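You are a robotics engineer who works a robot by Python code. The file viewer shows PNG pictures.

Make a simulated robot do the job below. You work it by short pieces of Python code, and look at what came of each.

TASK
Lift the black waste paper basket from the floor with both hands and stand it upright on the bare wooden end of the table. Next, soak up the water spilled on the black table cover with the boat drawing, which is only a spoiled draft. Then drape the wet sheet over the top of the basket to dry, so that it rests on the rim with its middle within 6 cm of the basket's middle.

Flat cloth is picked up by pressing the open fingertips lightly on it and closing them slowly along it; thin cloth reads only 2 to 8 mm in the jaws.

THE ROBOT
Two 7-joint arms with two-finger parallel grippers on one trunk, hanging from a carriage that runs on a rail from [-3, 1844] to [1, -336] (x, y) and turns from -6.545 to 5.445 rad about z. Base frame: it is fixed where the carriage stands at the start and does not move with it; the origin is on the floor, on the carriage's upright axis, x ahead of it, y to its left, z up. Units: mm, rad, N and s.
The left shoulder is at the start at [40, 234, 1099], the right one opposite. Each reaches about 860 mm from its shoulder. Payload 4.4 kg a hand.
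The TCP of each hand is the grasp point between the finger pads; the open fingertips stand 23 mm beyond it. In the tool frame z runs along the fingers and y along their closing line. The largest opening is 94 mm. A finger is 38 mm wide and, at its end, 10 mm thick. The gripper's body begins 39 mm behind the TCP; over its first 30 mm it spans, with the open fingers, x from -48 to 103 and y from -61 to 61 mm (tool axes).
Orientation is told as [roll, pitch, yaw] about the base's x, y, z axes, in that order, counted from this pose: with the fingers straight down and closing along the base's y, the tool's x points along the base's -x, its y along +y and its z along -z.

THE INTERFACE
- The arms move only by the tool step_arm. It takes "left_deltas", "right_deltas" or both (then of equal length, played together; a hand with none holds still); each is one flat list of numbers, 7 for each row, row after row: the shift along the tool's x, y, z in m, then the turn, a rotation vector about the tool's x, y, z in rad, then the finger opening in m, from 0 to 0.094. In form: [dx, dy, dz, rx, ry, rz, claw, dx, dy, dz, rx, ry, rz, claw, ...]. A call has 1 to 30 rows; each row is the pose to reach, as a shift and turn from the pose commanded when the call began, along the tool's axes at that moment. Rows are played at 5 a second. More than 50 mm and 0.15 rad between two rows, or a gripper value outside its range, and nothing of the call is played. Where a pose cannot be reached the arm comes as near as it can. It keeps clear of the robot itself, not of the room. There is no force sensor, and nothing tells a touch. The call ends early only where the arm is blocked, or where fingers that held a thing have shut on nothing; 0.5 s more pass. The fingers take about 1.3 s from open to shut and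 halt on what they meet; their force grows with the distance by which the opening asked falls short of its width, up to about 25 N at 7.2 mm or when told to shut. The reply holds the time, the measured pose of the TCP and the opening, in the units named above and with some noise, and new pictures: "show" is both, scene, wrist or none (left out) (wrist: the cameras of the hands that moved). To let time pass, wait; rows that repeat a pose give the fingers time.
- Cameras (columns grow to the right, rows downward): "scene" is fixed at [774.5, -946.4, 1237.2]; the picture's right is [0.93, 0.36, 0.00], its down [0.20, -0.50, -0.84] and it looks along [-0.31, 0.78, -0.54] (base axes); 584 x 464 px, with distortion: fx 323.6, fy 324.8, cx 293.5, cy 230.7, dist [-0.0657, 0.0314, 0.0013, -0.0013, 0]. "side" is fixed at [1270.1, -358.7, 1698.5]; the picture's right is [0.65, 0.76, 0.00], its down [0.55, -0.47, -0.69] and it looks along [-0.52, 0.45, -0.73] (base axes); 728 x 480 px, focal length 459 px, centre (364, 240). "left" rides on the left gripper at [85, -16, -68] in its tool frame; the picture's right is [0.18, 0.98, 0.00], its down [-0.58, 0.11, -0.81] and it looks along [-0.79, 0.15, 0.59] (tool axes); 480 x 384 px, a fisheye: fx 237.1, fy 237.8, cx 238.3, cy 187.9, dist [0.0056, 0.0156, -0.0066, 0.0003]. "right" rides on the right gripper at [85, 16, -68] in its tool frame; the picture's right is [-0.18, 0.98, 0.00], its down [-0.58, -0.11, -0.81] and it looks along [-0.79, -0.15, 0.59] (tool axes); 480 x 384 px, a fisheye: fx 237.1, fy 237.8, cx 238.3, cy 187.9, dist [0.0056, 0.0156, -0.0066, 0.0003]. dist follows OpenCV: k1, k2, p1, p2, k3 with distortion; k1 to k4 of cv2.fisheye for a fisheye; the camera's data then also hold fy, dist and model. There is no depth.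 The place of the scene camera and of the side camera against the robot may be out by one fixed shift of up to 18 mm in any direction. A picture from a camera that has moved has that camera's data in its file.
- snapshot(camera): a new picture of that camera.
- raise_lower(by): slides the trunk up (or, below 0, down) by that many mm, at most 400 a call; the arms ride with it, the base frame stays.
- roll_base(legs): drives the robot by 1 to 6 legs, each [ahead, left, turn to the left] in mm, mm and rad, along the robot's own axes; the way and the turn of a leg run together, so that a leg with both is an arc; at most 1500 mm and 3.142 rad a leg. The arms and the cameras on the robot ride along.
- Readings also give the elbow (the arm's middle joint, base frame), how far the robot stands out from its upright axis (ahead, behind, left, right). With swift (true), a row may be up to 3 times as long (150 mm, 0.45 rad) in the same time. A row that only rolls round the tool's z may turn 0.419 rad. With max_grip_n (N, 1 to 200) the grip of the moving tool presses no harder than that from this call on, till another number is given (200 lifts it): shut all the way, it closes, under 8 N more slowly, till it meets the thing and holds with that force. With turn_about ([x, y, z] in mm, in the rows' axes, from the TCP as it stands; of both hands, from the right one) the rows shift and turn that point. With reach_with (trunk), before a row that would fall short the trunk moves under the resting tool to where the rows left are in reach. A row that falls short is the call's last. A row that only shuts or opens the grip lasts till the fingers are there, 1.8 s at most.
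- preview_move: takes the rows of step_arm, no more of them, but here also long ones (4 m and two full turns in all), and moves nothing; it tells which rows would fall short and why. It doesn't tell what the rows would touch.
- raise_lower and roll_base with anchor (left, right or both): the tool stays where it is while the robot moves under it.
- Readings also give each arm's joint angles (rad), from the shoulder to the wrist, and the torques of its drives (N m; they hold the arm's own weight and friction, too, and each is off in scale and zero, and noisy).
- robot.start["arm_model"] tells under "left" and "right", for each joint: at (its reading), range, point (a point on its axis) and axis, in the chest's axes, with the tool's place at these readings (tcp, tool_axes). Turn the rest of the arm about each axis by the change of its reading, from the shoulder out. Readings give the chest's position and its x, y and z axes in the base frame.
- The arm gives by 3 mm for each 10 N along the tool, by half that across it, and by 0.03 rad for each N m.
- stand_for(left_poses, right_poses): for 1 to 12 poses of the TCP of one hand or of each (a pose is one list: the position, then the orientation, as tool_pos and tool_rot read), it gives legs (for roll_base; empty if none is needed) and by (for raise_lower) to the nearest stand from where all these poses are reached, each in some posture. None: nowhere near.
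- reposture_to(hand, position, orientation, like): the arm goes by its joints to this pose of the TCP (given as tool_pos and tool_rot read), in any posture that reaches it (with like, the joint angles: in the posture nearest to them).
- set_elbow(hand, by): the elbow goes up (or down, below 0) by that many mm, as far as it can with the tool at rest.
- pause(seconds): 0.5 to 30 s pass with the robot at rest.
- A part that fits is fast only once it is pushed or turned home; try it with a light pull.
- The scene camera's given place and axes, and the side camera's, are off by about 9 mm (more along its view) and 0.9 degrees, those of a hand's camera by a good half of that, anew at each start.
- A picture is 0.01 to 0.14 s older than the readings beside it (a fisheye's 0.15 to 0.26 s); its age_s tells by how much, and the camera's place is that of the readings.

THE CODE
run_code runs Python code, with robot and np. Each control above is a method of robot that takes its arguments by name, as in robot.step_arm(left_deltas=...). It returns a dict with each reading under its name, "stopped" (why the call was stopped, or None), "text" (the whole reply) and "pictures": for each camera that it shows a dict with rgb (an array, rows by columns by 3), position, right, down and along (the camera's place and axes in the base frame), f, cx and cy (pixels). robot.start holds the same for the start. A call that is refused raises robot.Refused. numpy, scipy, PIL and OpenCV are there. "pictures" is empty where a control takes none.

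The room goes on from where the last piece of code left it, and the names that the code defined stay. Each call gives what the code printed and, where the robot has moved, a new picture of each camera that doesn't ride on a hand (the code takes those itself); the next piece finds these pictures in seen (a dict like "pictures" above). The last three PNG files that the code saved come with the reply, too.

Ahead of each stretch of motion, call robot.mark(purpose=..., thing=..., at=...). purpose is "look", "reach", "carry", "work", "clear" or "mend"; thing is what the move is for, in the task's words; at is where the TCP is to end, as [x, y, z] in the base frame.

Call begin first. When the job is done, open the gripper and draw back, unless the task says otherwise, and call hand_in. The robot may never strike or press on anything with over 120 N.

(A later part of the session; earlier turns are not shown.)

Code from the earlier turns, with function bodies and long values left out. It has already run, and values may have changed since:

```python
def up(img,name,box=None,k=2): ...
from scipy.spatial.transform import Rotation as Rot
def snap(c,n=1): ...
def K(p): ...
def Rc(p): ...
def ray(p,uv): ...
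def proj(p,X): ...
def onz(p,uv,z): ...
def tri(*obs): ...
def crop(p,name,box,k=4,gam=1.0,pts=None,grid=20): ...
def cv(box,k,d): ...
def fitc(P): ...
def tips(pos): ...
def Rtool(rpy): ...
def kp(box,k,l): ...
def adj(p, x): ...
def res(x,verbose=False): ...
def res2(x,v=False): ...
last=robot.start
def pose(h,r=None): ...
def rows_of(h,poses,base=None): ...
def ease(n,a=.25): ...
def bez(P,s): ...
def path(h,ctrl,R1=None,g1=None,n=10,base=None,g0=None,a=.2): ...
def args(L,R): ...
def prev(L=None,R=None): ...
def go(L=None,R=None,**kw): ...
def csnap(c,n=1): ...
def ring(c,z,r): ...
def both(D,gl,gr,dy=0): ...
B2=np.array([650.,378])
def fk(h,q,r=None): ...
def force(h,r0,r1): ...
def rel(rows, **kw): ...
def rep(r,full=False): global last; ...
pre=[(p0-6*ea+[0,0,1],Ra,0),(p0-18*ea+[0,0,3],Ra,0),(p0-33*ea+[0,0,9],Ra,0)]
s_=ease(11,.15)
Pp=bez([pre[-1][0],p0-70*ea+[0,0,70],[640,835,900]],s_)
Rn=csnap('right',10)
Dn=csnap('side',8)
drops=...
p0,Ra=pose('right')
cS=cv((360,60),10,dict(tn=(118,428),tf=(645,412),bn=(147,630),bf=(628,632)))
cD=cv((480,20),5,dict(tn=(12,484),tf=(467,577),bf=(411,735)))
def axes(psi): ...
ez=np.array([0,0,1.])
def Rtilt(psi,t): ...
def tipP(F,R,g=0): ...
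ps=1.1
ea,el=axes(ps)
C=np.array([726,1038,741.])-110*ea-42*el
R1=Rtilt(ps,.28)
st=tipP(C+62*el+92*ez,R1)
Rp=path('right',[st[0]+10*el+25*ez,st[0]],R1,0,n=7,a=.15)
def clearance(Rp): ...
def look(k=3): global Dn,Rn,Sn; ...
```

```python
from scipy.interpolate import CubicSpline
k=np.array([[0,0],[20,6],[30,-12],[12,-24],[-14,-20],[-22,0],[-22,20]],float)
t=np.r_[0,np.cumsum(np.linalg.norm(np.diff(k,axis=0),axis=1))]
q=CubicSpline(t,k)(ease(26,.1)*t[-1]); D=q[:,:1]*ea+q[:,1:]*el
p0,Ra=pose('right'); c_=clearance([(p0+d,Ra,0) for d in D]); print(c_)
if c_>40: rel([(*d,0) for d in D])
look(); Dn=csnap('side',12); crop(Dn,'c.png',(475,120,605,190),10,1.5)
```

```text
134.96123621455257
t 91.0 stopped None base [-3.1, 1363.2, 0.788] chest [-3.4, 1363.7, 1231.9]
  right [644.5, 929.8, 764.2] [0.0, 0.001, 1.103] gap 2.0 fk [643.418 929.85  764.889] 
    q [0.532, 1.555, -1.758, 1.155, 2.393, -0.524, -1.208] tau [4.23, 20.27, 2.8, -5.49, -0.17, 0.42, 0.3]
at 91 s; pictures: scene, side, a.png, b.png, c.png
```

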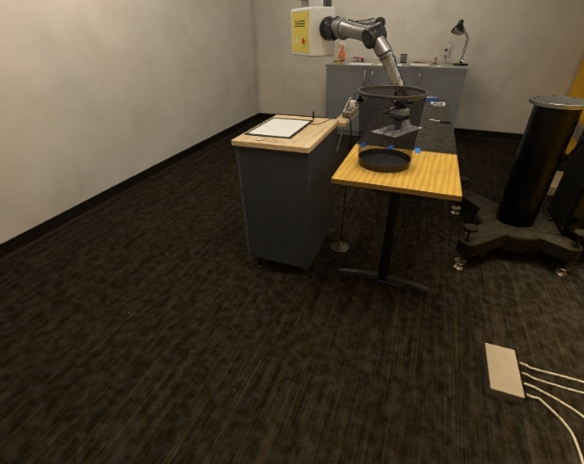

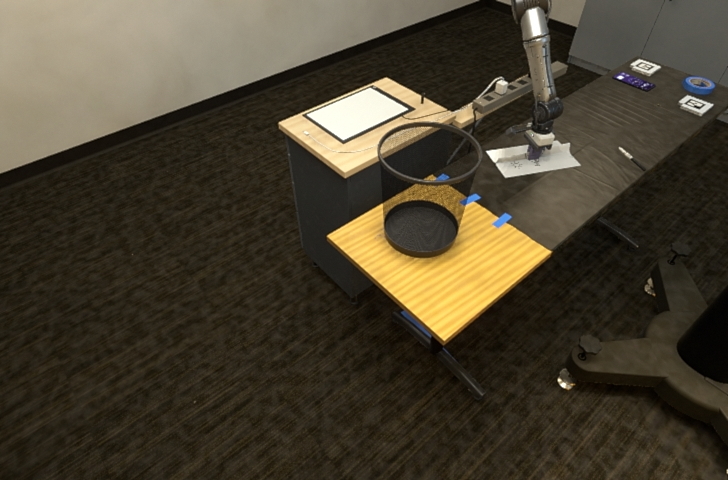

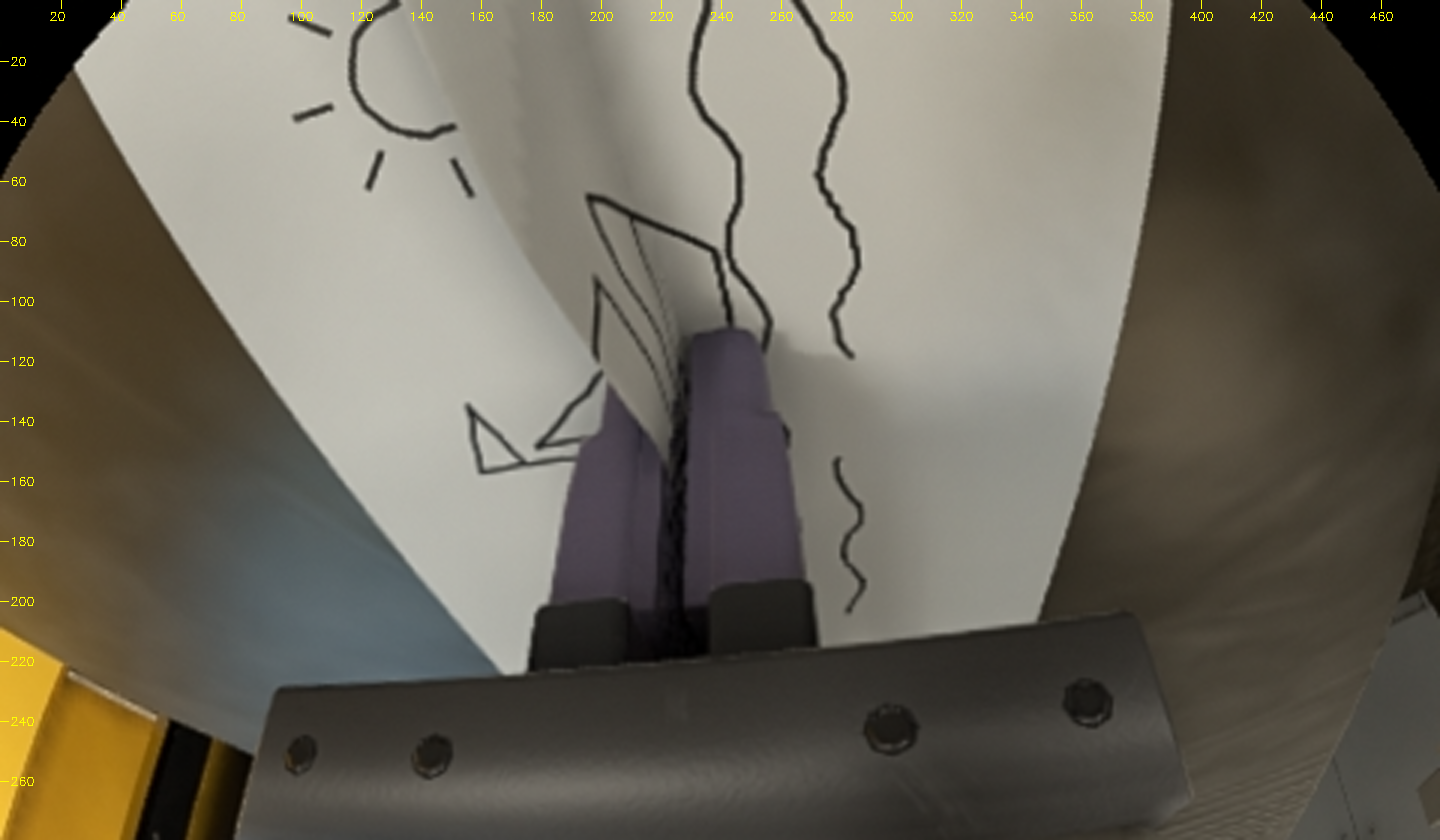

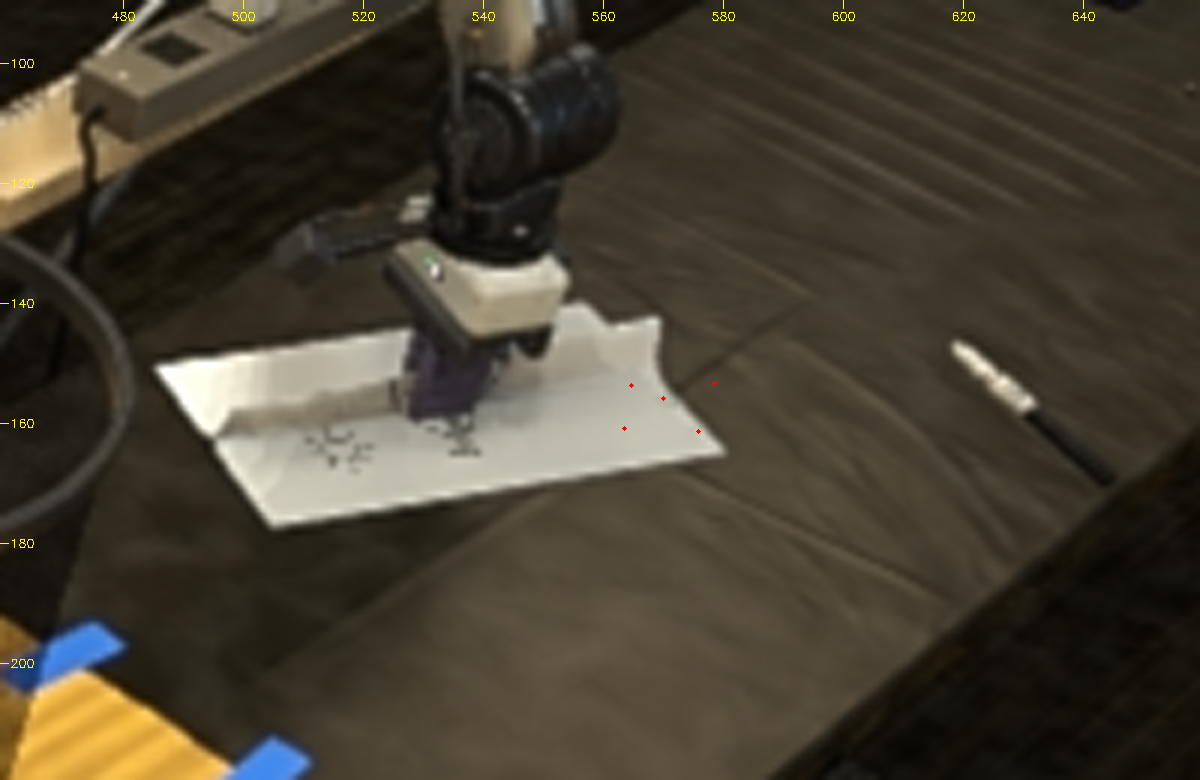

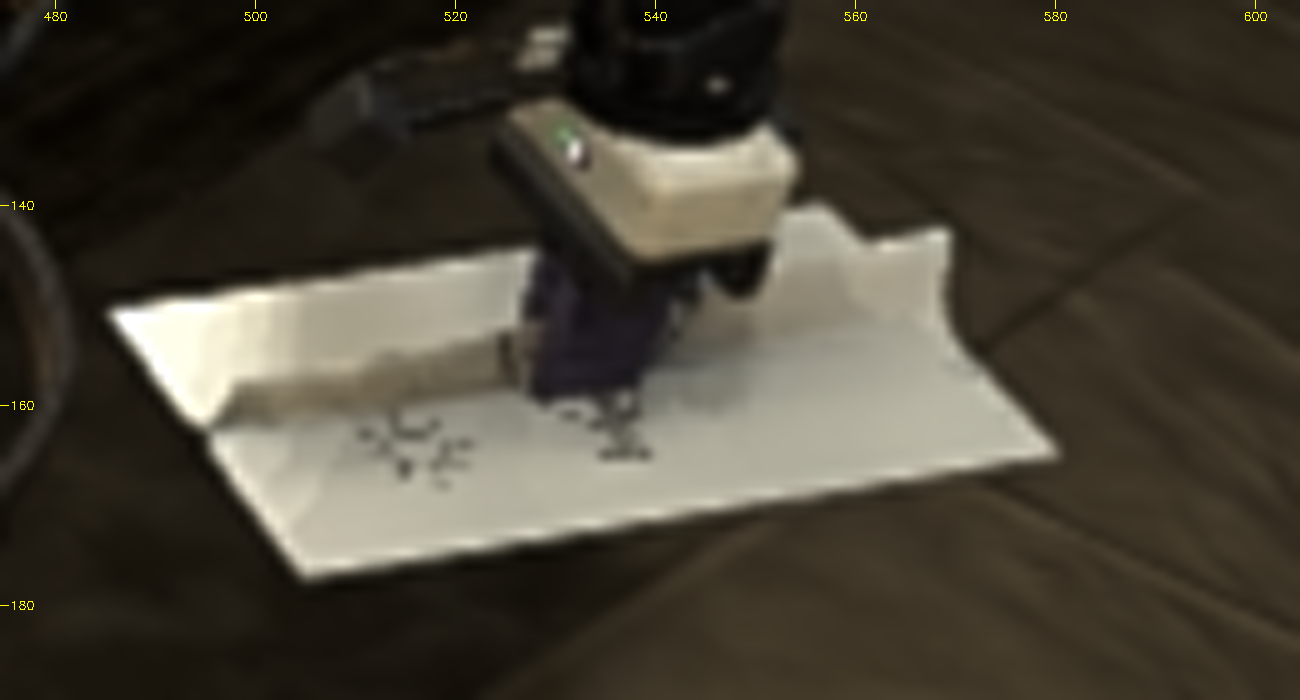

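```python
robot.mark(purpose='carry',thing='wet sheet',at=[625,835,905])
p0,Ra=pose('right')
s_=ease(10,.3); Pp=bez([p0,p0+[0,-5,70],[625,835,905]],s_)
Rp=[(Pp[i],Rot.from_rotvec([0,0,-.56*np.clip((s_[i]-.2)/.8,0,1)]).as_matrix()@Ra,0) for i in range(10)]
if 'every' in prev(None,Rp)['text']: go(None,Rp)
Rn=csnap('right',10); Dn=csnap('side',10); Sn=csnap('scene',6)
crop(Rn,'a.png',(0,0,480,280),3,.8); crop(Rn,'c.png',(280,100,420,215),8,.55); crop(Dn,'b.png',(460,90,660,220),6,.9)
```

```text
every row is in reach
t 93.3 stopped None base [-3.1, 1363.2, 0.788] chest [-3.4, 1363.6, 1232.0]
  right [627.1, 834.6, 905.8] [-0.002, -0.002, 0.543] gap 2.0 fk [624.371 835.09  906.186] 
    q [0.684, 1.885, -1.817, 1.241, 2.438, -0.73, -0.85] tau [1.25, 18.72, 3.34, -6.16, -0.04, 0.17, 0.24]
at 93 s; pictures: scene, side, a.png, c.png, b.png
```

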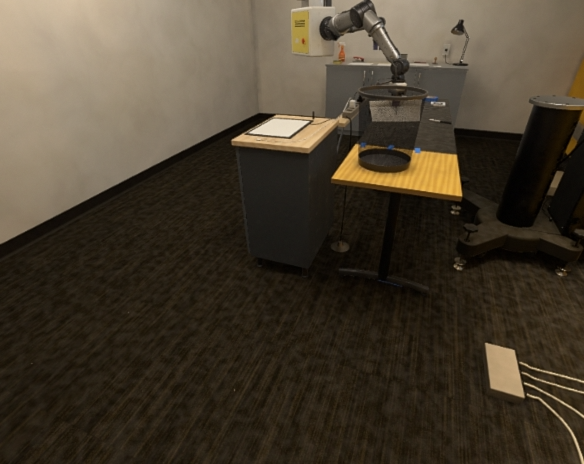

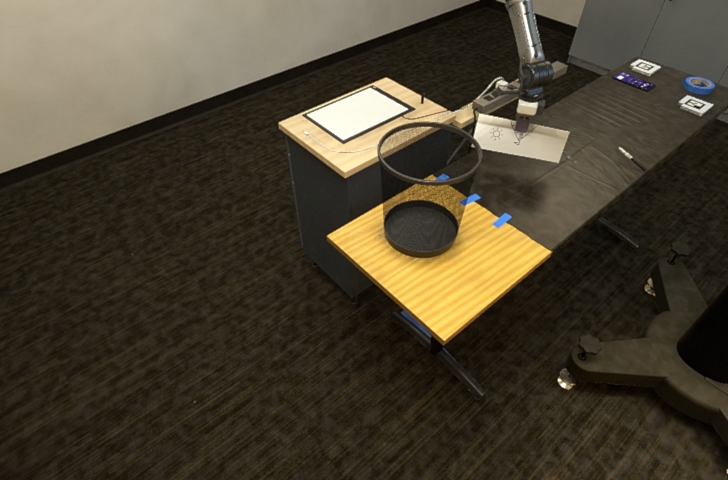

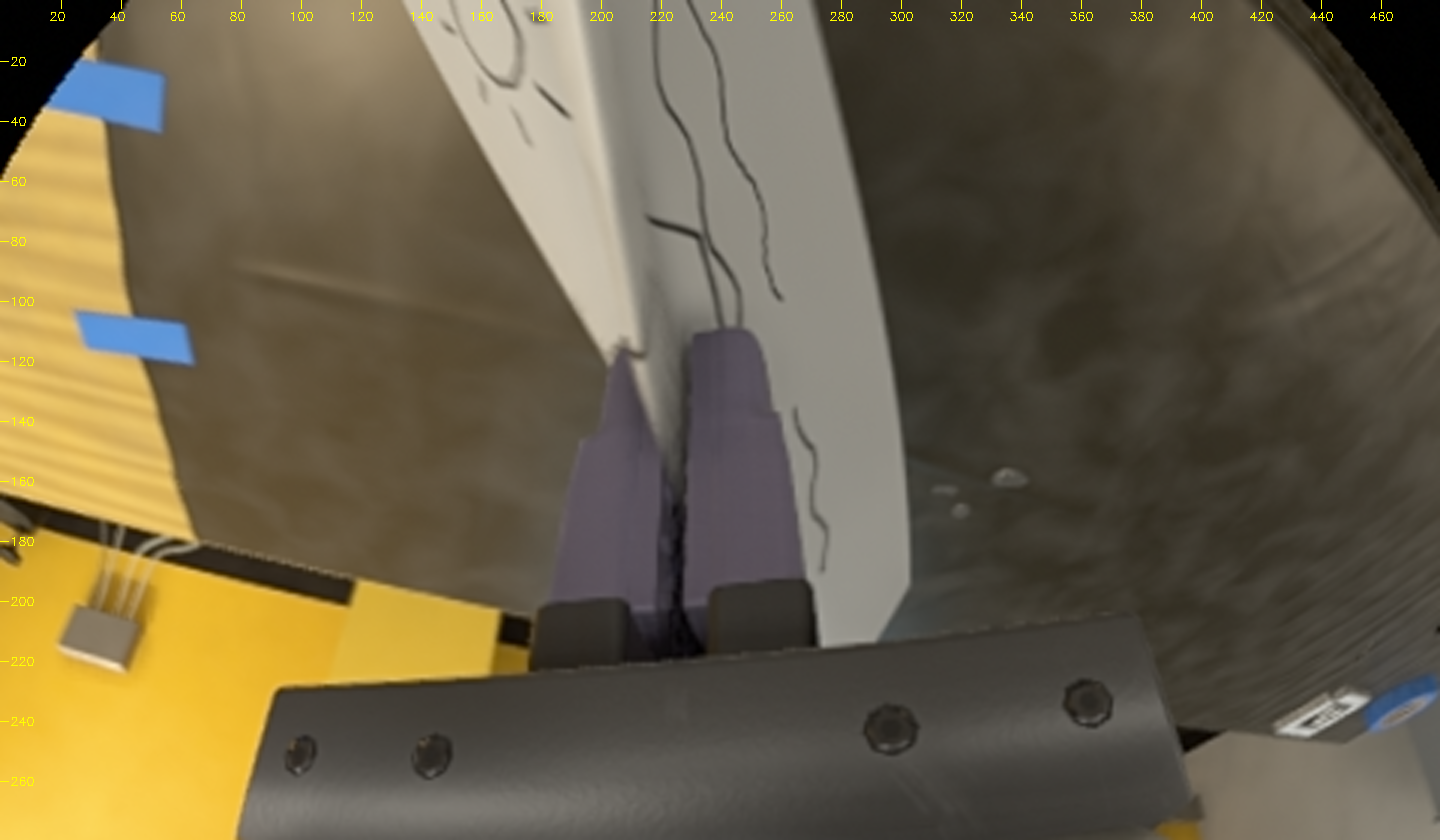

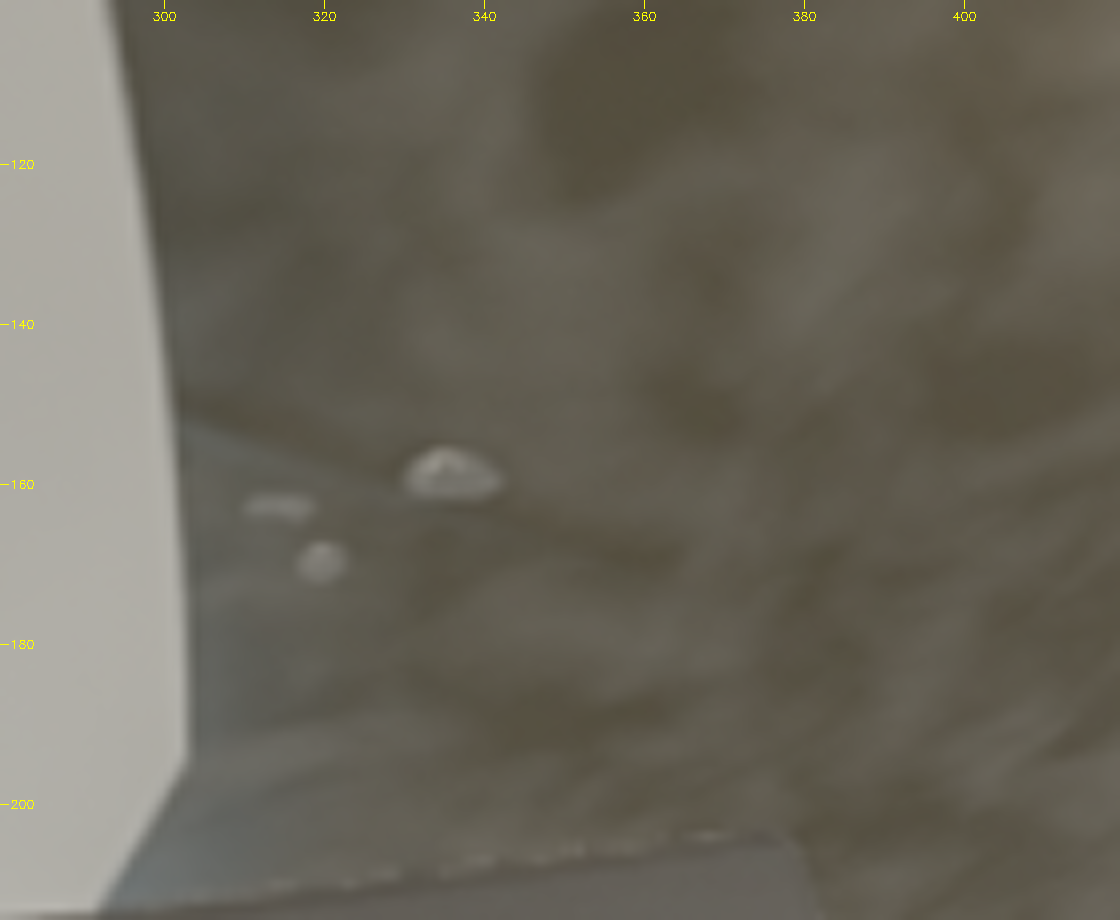

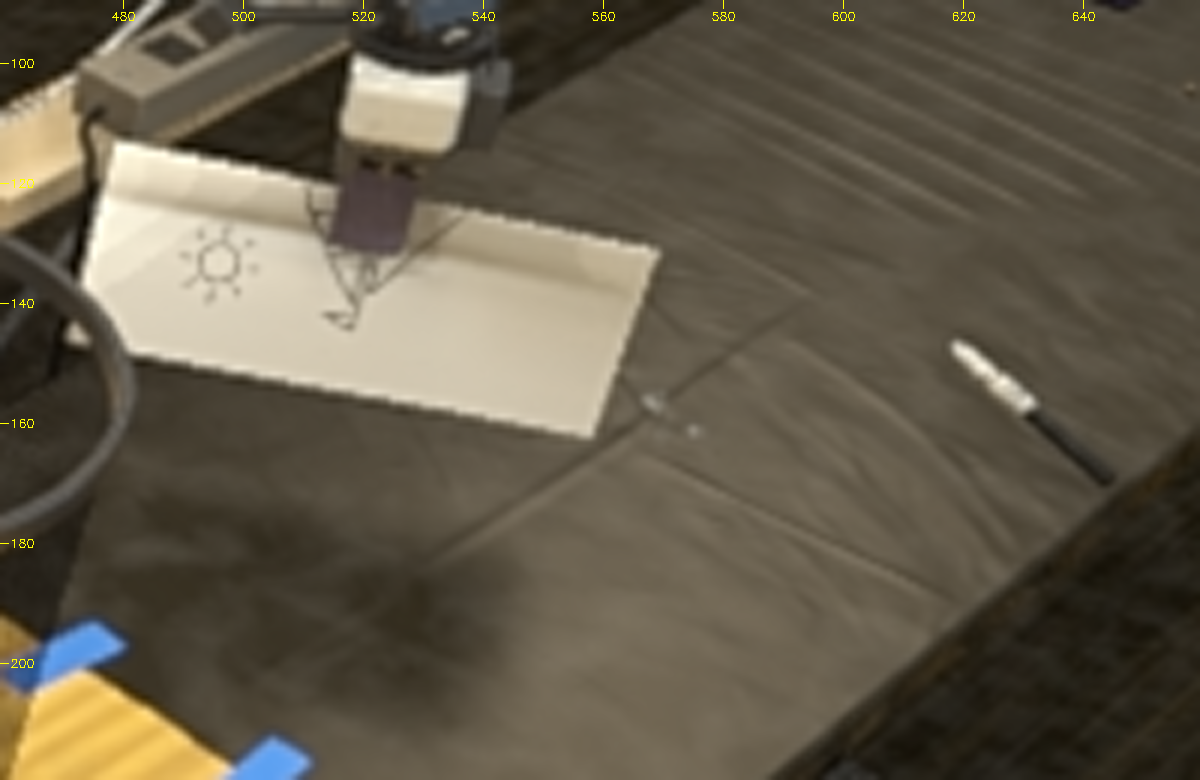

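```python
dr=onz(Rn,np.array([(1009,478),(945,490),(961,510)])/3-.5,741); print(dr)
ps=2.35; ea,el=axes(ps)
C=np.array([735,1024,741.])+112*ea+42*el
print(C,[( round((d-C)@ea),round((d-C)@el)) for d in dr])
robot.mark(purpose='work',thing='water spilled on the black table cover',at=[float(C[0]),float(C[1]),765])
R1=Rtilt(ps,-.28)
st=tipP(C-62*el+92*ez,R1)
Rp=path('right',[st[0]-25*el+35*ez,st[0]],R1,0,n=16,a=.15)
for l_,z_,t_ in [(50,80,.28),(36,73,.28),(22,65,.28),(9,57,.26),(1,48,.22),(0,36,.15),(0,24,.08),(0,12,.02),(0,5,0),(0,1.5,0)]:
    Rp.append(tipP(C-l_*el+z_*ez,Rtilt(ps,-t_)))
print('marker clearance',clearance(Rp))
if 'every' in prev(None,Rp)['text'] and clearance(Rp)>40: go(None,Rp)
def look(k=3):
    global Rn,Dn,Sn
    Rn=csnap('right',3);Dn=csnap('side',6);Sn=csnap('scene',4)
    crop(Rn,'a.png',(0,0,480,280),k,1.0);crop(Dn,'b.png',(460,70,660,200),6,1.2,proj(Dn,dr))
look()
```

```text
[[ 725.233 1034.709  741.   ]
 [ 746.31  1007.708  741.   ]
 [ 756.128 1025.388  741.   ]]
[ 686.178 1133.199  741.   ] [(-98, -41), (-132, -45), (-126, -26)]
marker clearance 64.84094494221927
every row is in reach
t 99.0 stopped None base [-3.1, 1363.2, 0.788] chest [-3.3, 1363.7, 1232.0]
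  right [685.0, 1134.6, 764.3] [-0.002, -0.004, 2.35] gap 2.0 fk [ 682.914 1135.58   765.284] 
    q [0.668, 1.403, -1.471, 1.351, 1.613, -0.766, -1.644] tau [9.32, 16.37, 5.82, -2.12, -0.18, 0.32, 0.29]
at 99 s; pictures: scene, side, a.png, b.png
```

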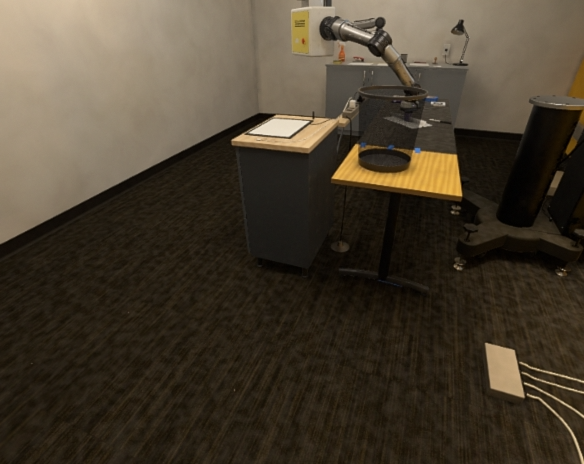

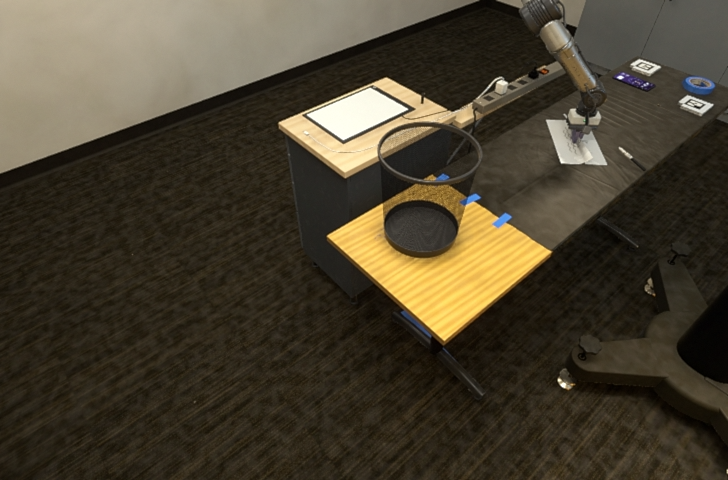

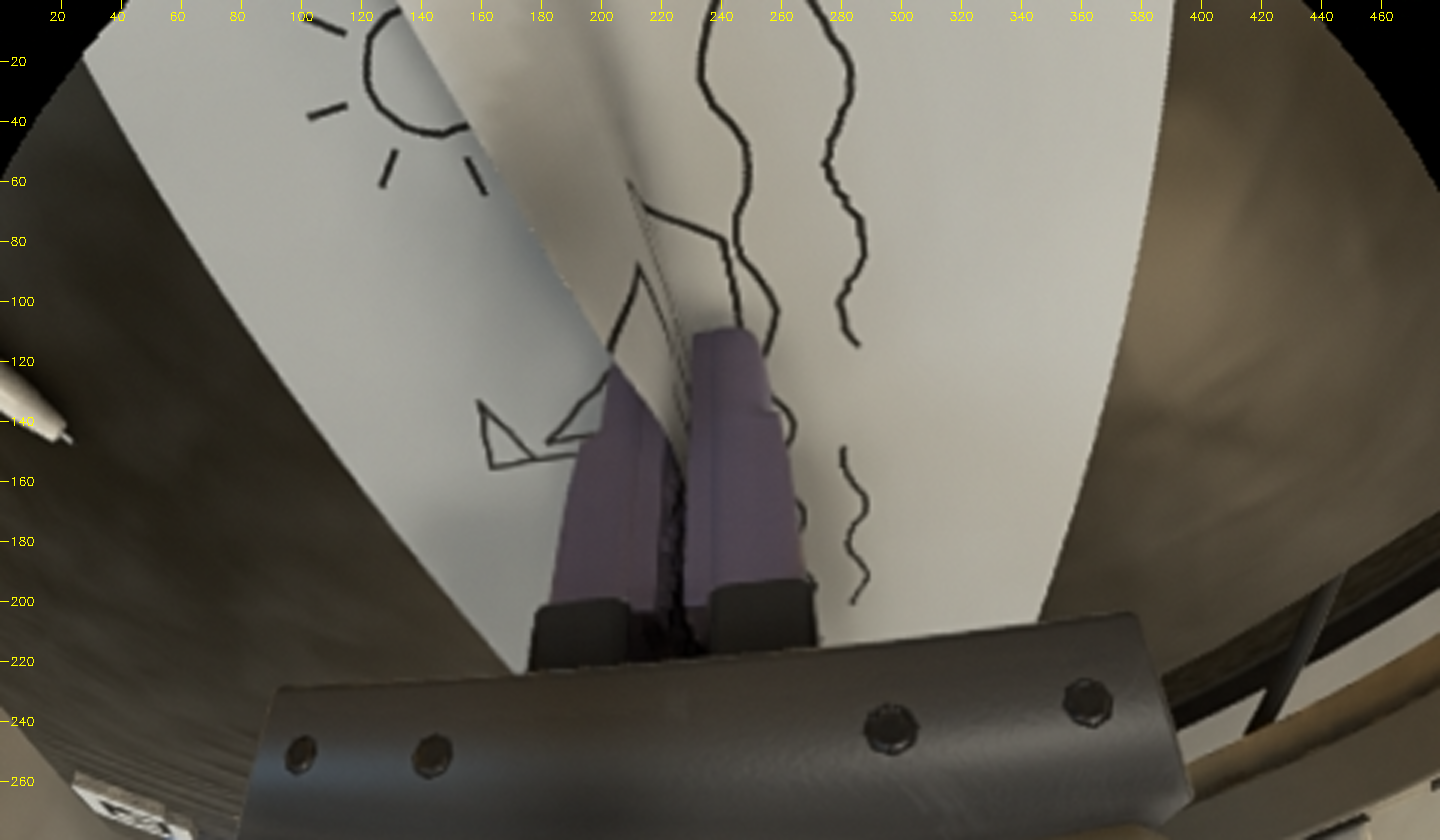

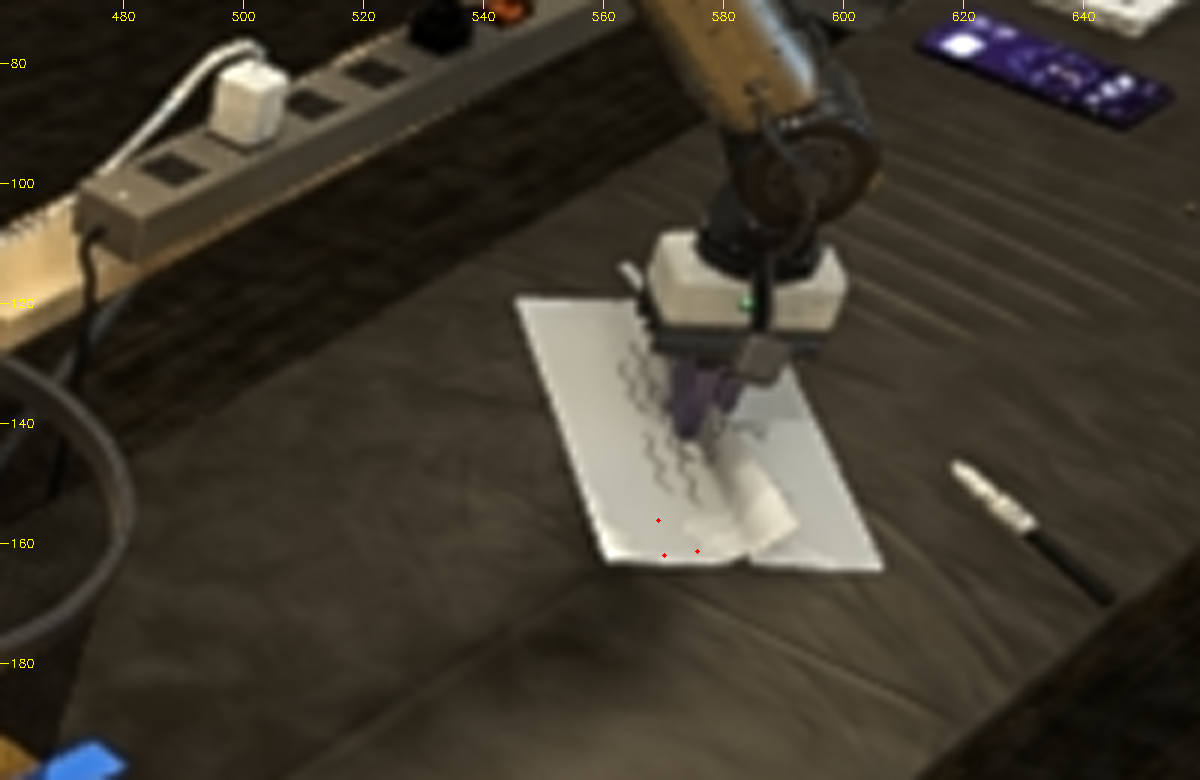

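```python
k=np.array([[0,0],[-3,12],[0,23],[12,24],[28,21],[42,20],[70,14]],float)
tt=np.array([0,5,10,15,21,26,30.])
q=CubicSpline(tt,k,bc_type='clamped')(np.arange(1,31)); D=q[:,:1]*ea+q[:,1:]*el
p0,Ra=pose('right'); c_=clearance([(p0+d,Ra,0) for d in D]); print(c_)
if c_>35: rel([(*d,0) for d in D])
Dn=csnap('side',16); crop(Dn,'c.png',(520,105,650,185),10,.8)
```

```text
40.159026329269054
t 105.3 stopped None base [-3.1, 1363.3, 0.788] chest [-2.9, 1363.6, 1232.0]
  right [646.0, 1193.1, 764.1] [-0.004, -0.002, 2.35] gap 2.0 fk [ 645.06  1194.057  764.935] 
    q [0.681, 1.384, -1.461, 1.538, 1.401, -0.799, -1.351] tau [8.58, 14.19, 5.25, -0.52, 0.18, 0.23, 0.2]
at 105 s; pictures: scene, side, c.png
```

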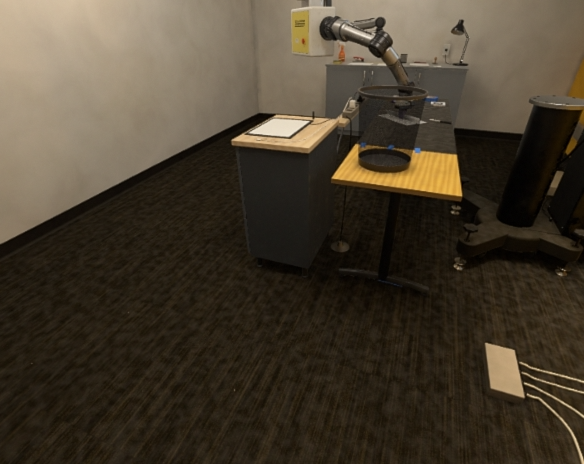

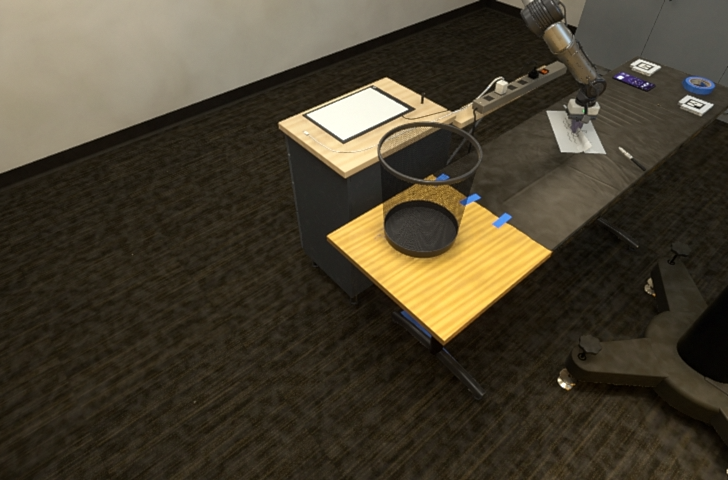

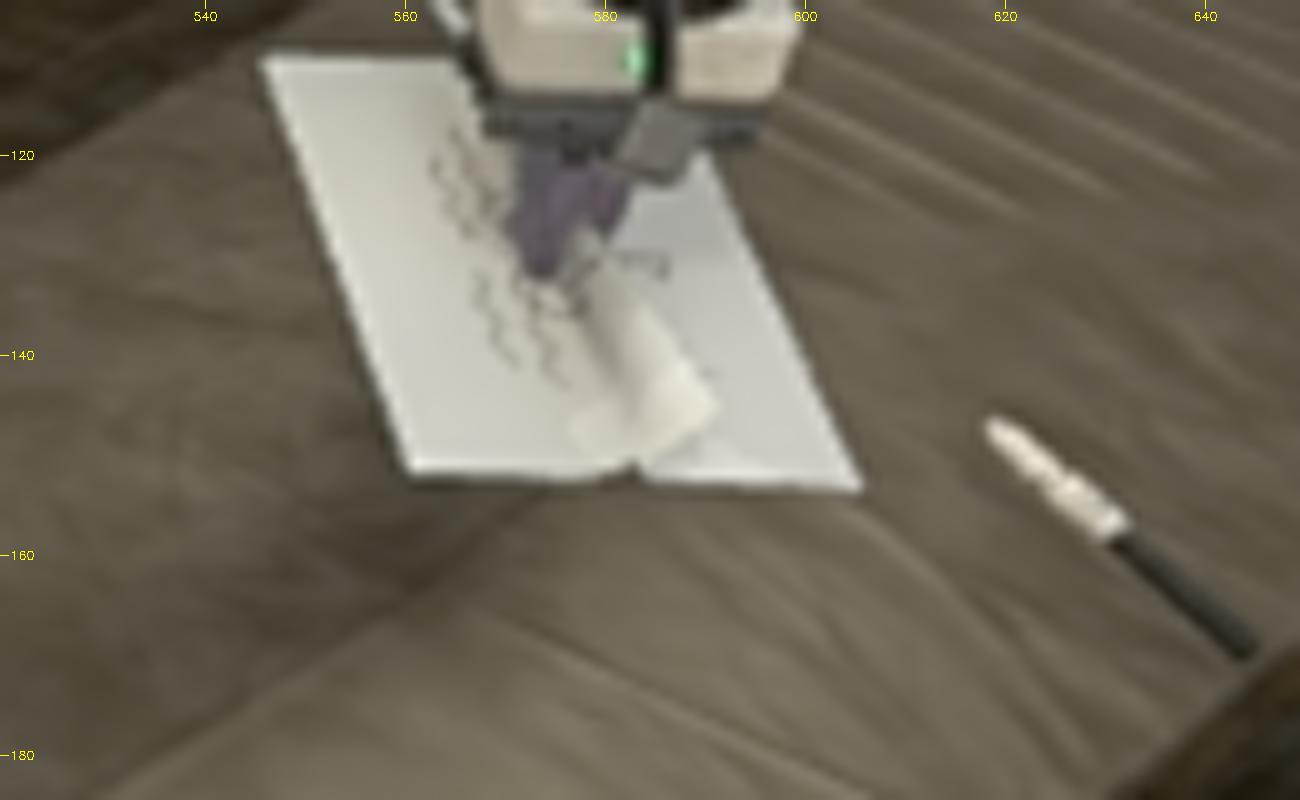

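```python
robot.mark(purpose='carry',thing='wet sheet',at=[650,378,1055])
p0,Ra=pose('right')
Rp=path('right',[p0+[0,0,110],[635,1050,900],[630,900,960]],Rtool([0,0,2.35]),0,n=15,a=.3)
if 'every' in prev(None,Rp)['text']: go(None,Rp)
Rn=csnap('right',12); Dn=csnap('side',12); Sn=csnap('scene',6)
crop(Rn,'a.png',(0,0,480,280),3,.7,proj(Rn,dr)); crop(Rn,'c.png',(0,10,200,210),6,.6); crop(Dn,'b.png',(460,70,660,200),6,.8)
```

```text
every row is in reach
t 108.6 stopped None base [-3.1, 1363.2, 0.788] chest [-2.3, 1363.6, 1229.1]
  right [631.2, 900.5, 962.5] [0.006, -0.004, 2.347] gap 2.0 fk [631.053 901.099 960.248] 
    q [0.841, 2.016, -1.642, 1.492, 2.019, -0.897, -2.26] tau [0.66, 15.01, 5.7, -4.49, -0.2, 0.22, 0.25]
at 109 s; pictures: scene, side, a.png, c.png, b.png
```

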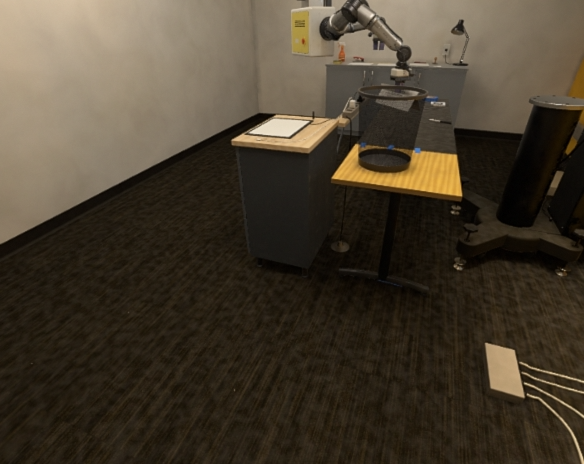

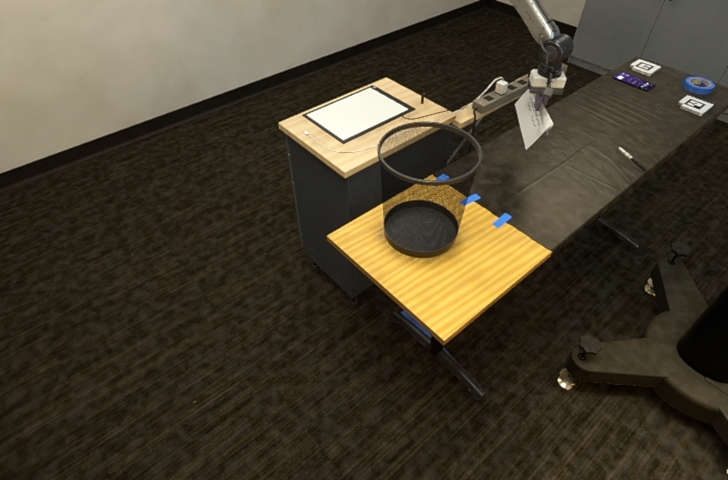

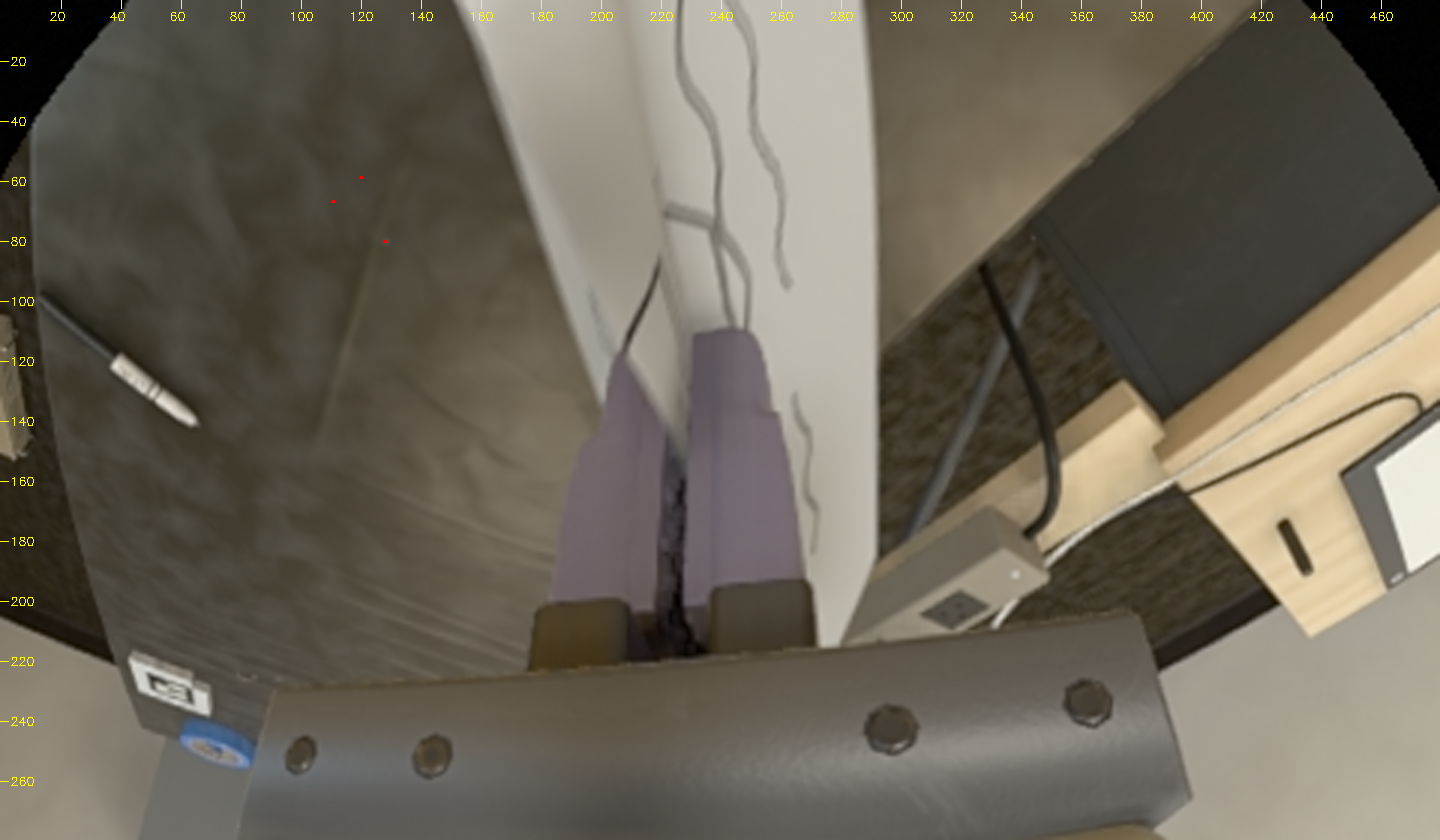

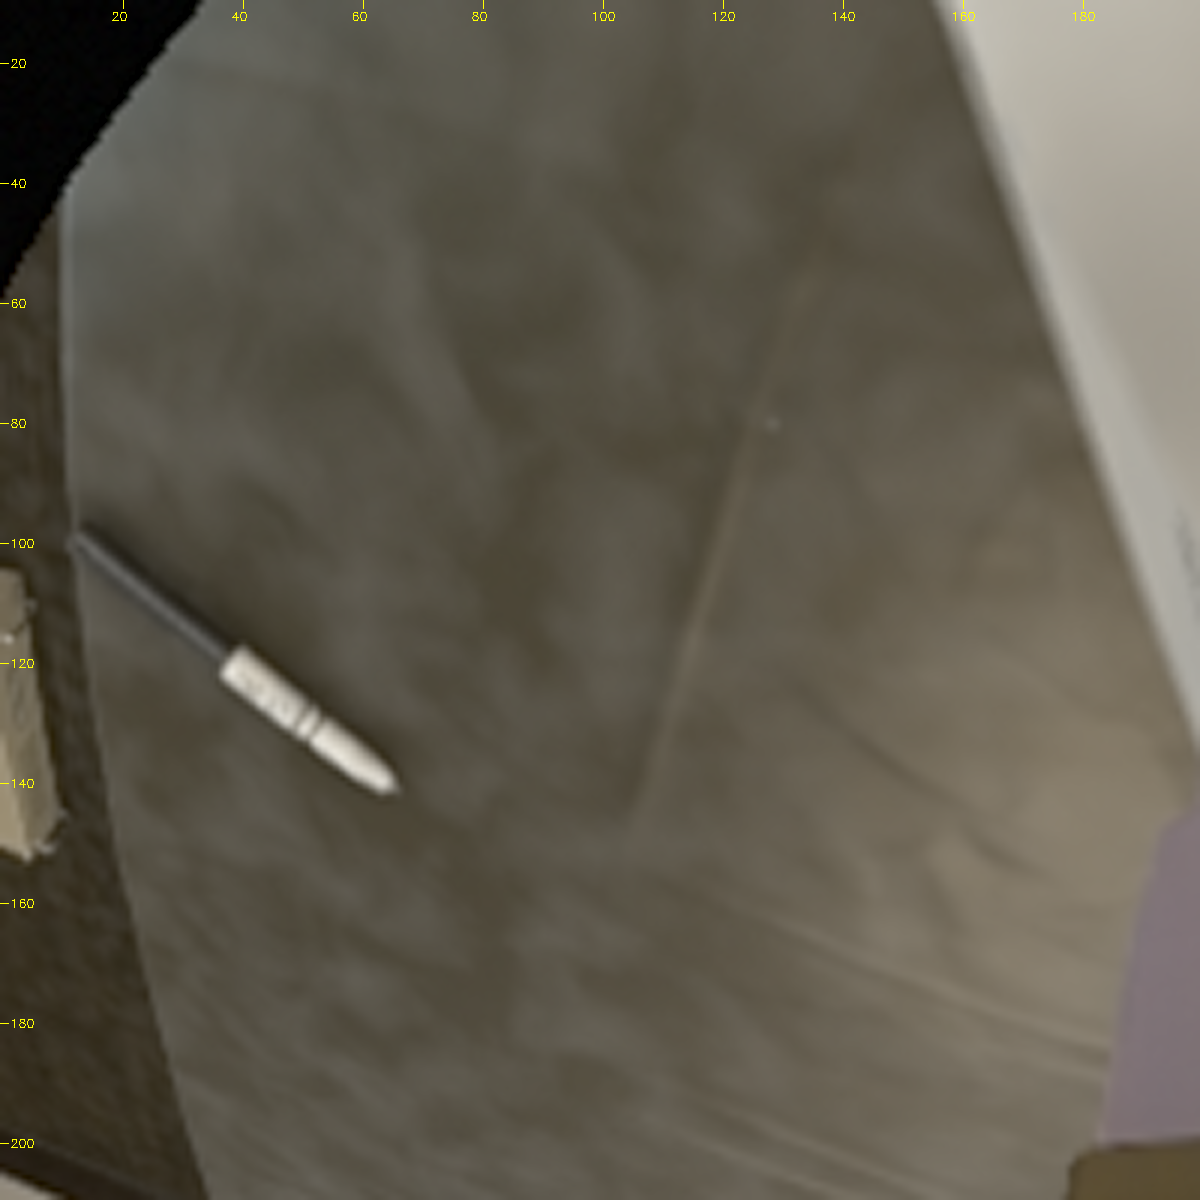

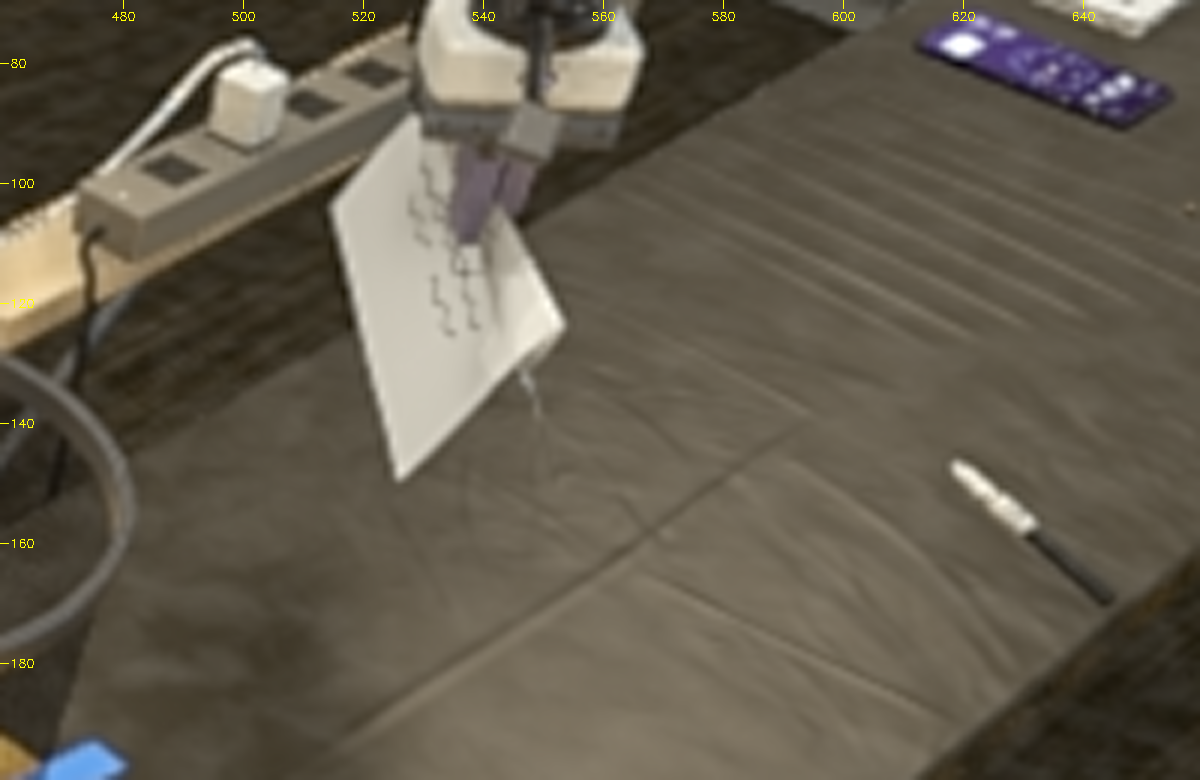

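```python
Rmk=Rn
Rp=path('right',[[645,885,1070],[685,880,1170]],Rtool([0,0,2.35]),0,n=9,a=.3)
if 'every' in prev(None,Rp)['text']:
    go(None,Rp)
    d=(412-last['right_tool_pos'][1])*1.01; hd=last['robot x, y, heading'][2]
    if not last['stopped'] and last['right_tool_pos'][2]>1160: rep(robot.roll_base(legs=[[float(d*np.sin(hd)),float(d*np.cos(hd)),0]]))
RIM=ring(B2,1027,126)
def look2(n=1):
    global Rn,Dn,Sn
    Rn=csnap('right',n);Dn=csnap('side',n);Sn=csnap('scene',n)
    crop(Rn,'a.png',(0,0,480,280),3,.8,proj(Rn,RIM));crop(Dn,'b.png',(350,40,530,210),6,.8);crop(Sn,'c.png',(335,30,455,120),10,.8)
look2(2)
```

```text
every row is in reach
t 112.1 stopped None base [-3.1, 1363.2, 0.788] chest [-2.0, 1362.9, 1231.2]
  right [685.2, 881.9, 1169.6] [-0.004, 0.0, 2.349] gap 2.0 fk [ 684.952  882.173 1169.406] 
    q [0.731, 2.096, -1.11, 1.227, 2.04, -1.431, -2.37] tau [1.08, 17.57, 6.87, -4.87, -0.03, 0.34, 0.29]
t 115.2 stopped None base [-1.9, 891.6, 0.774] chest [-2.4, 889.1, 1231.4]
  right [682.3, 406.3, 1169.0] [-0.004, 0.0, 2.345] gap 2.0 fk [ 682.231  404.48  1170.337] 
    q [0.733, 2.098, -1.112, 1.227, 2.04, -1.429, -2.372] tau [1.2, 17.74, 6.9, -5.34, -0.1, 0.16, 0.22]
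at 115 s; pictures: scene, side, a.png, b.png, c.png
```

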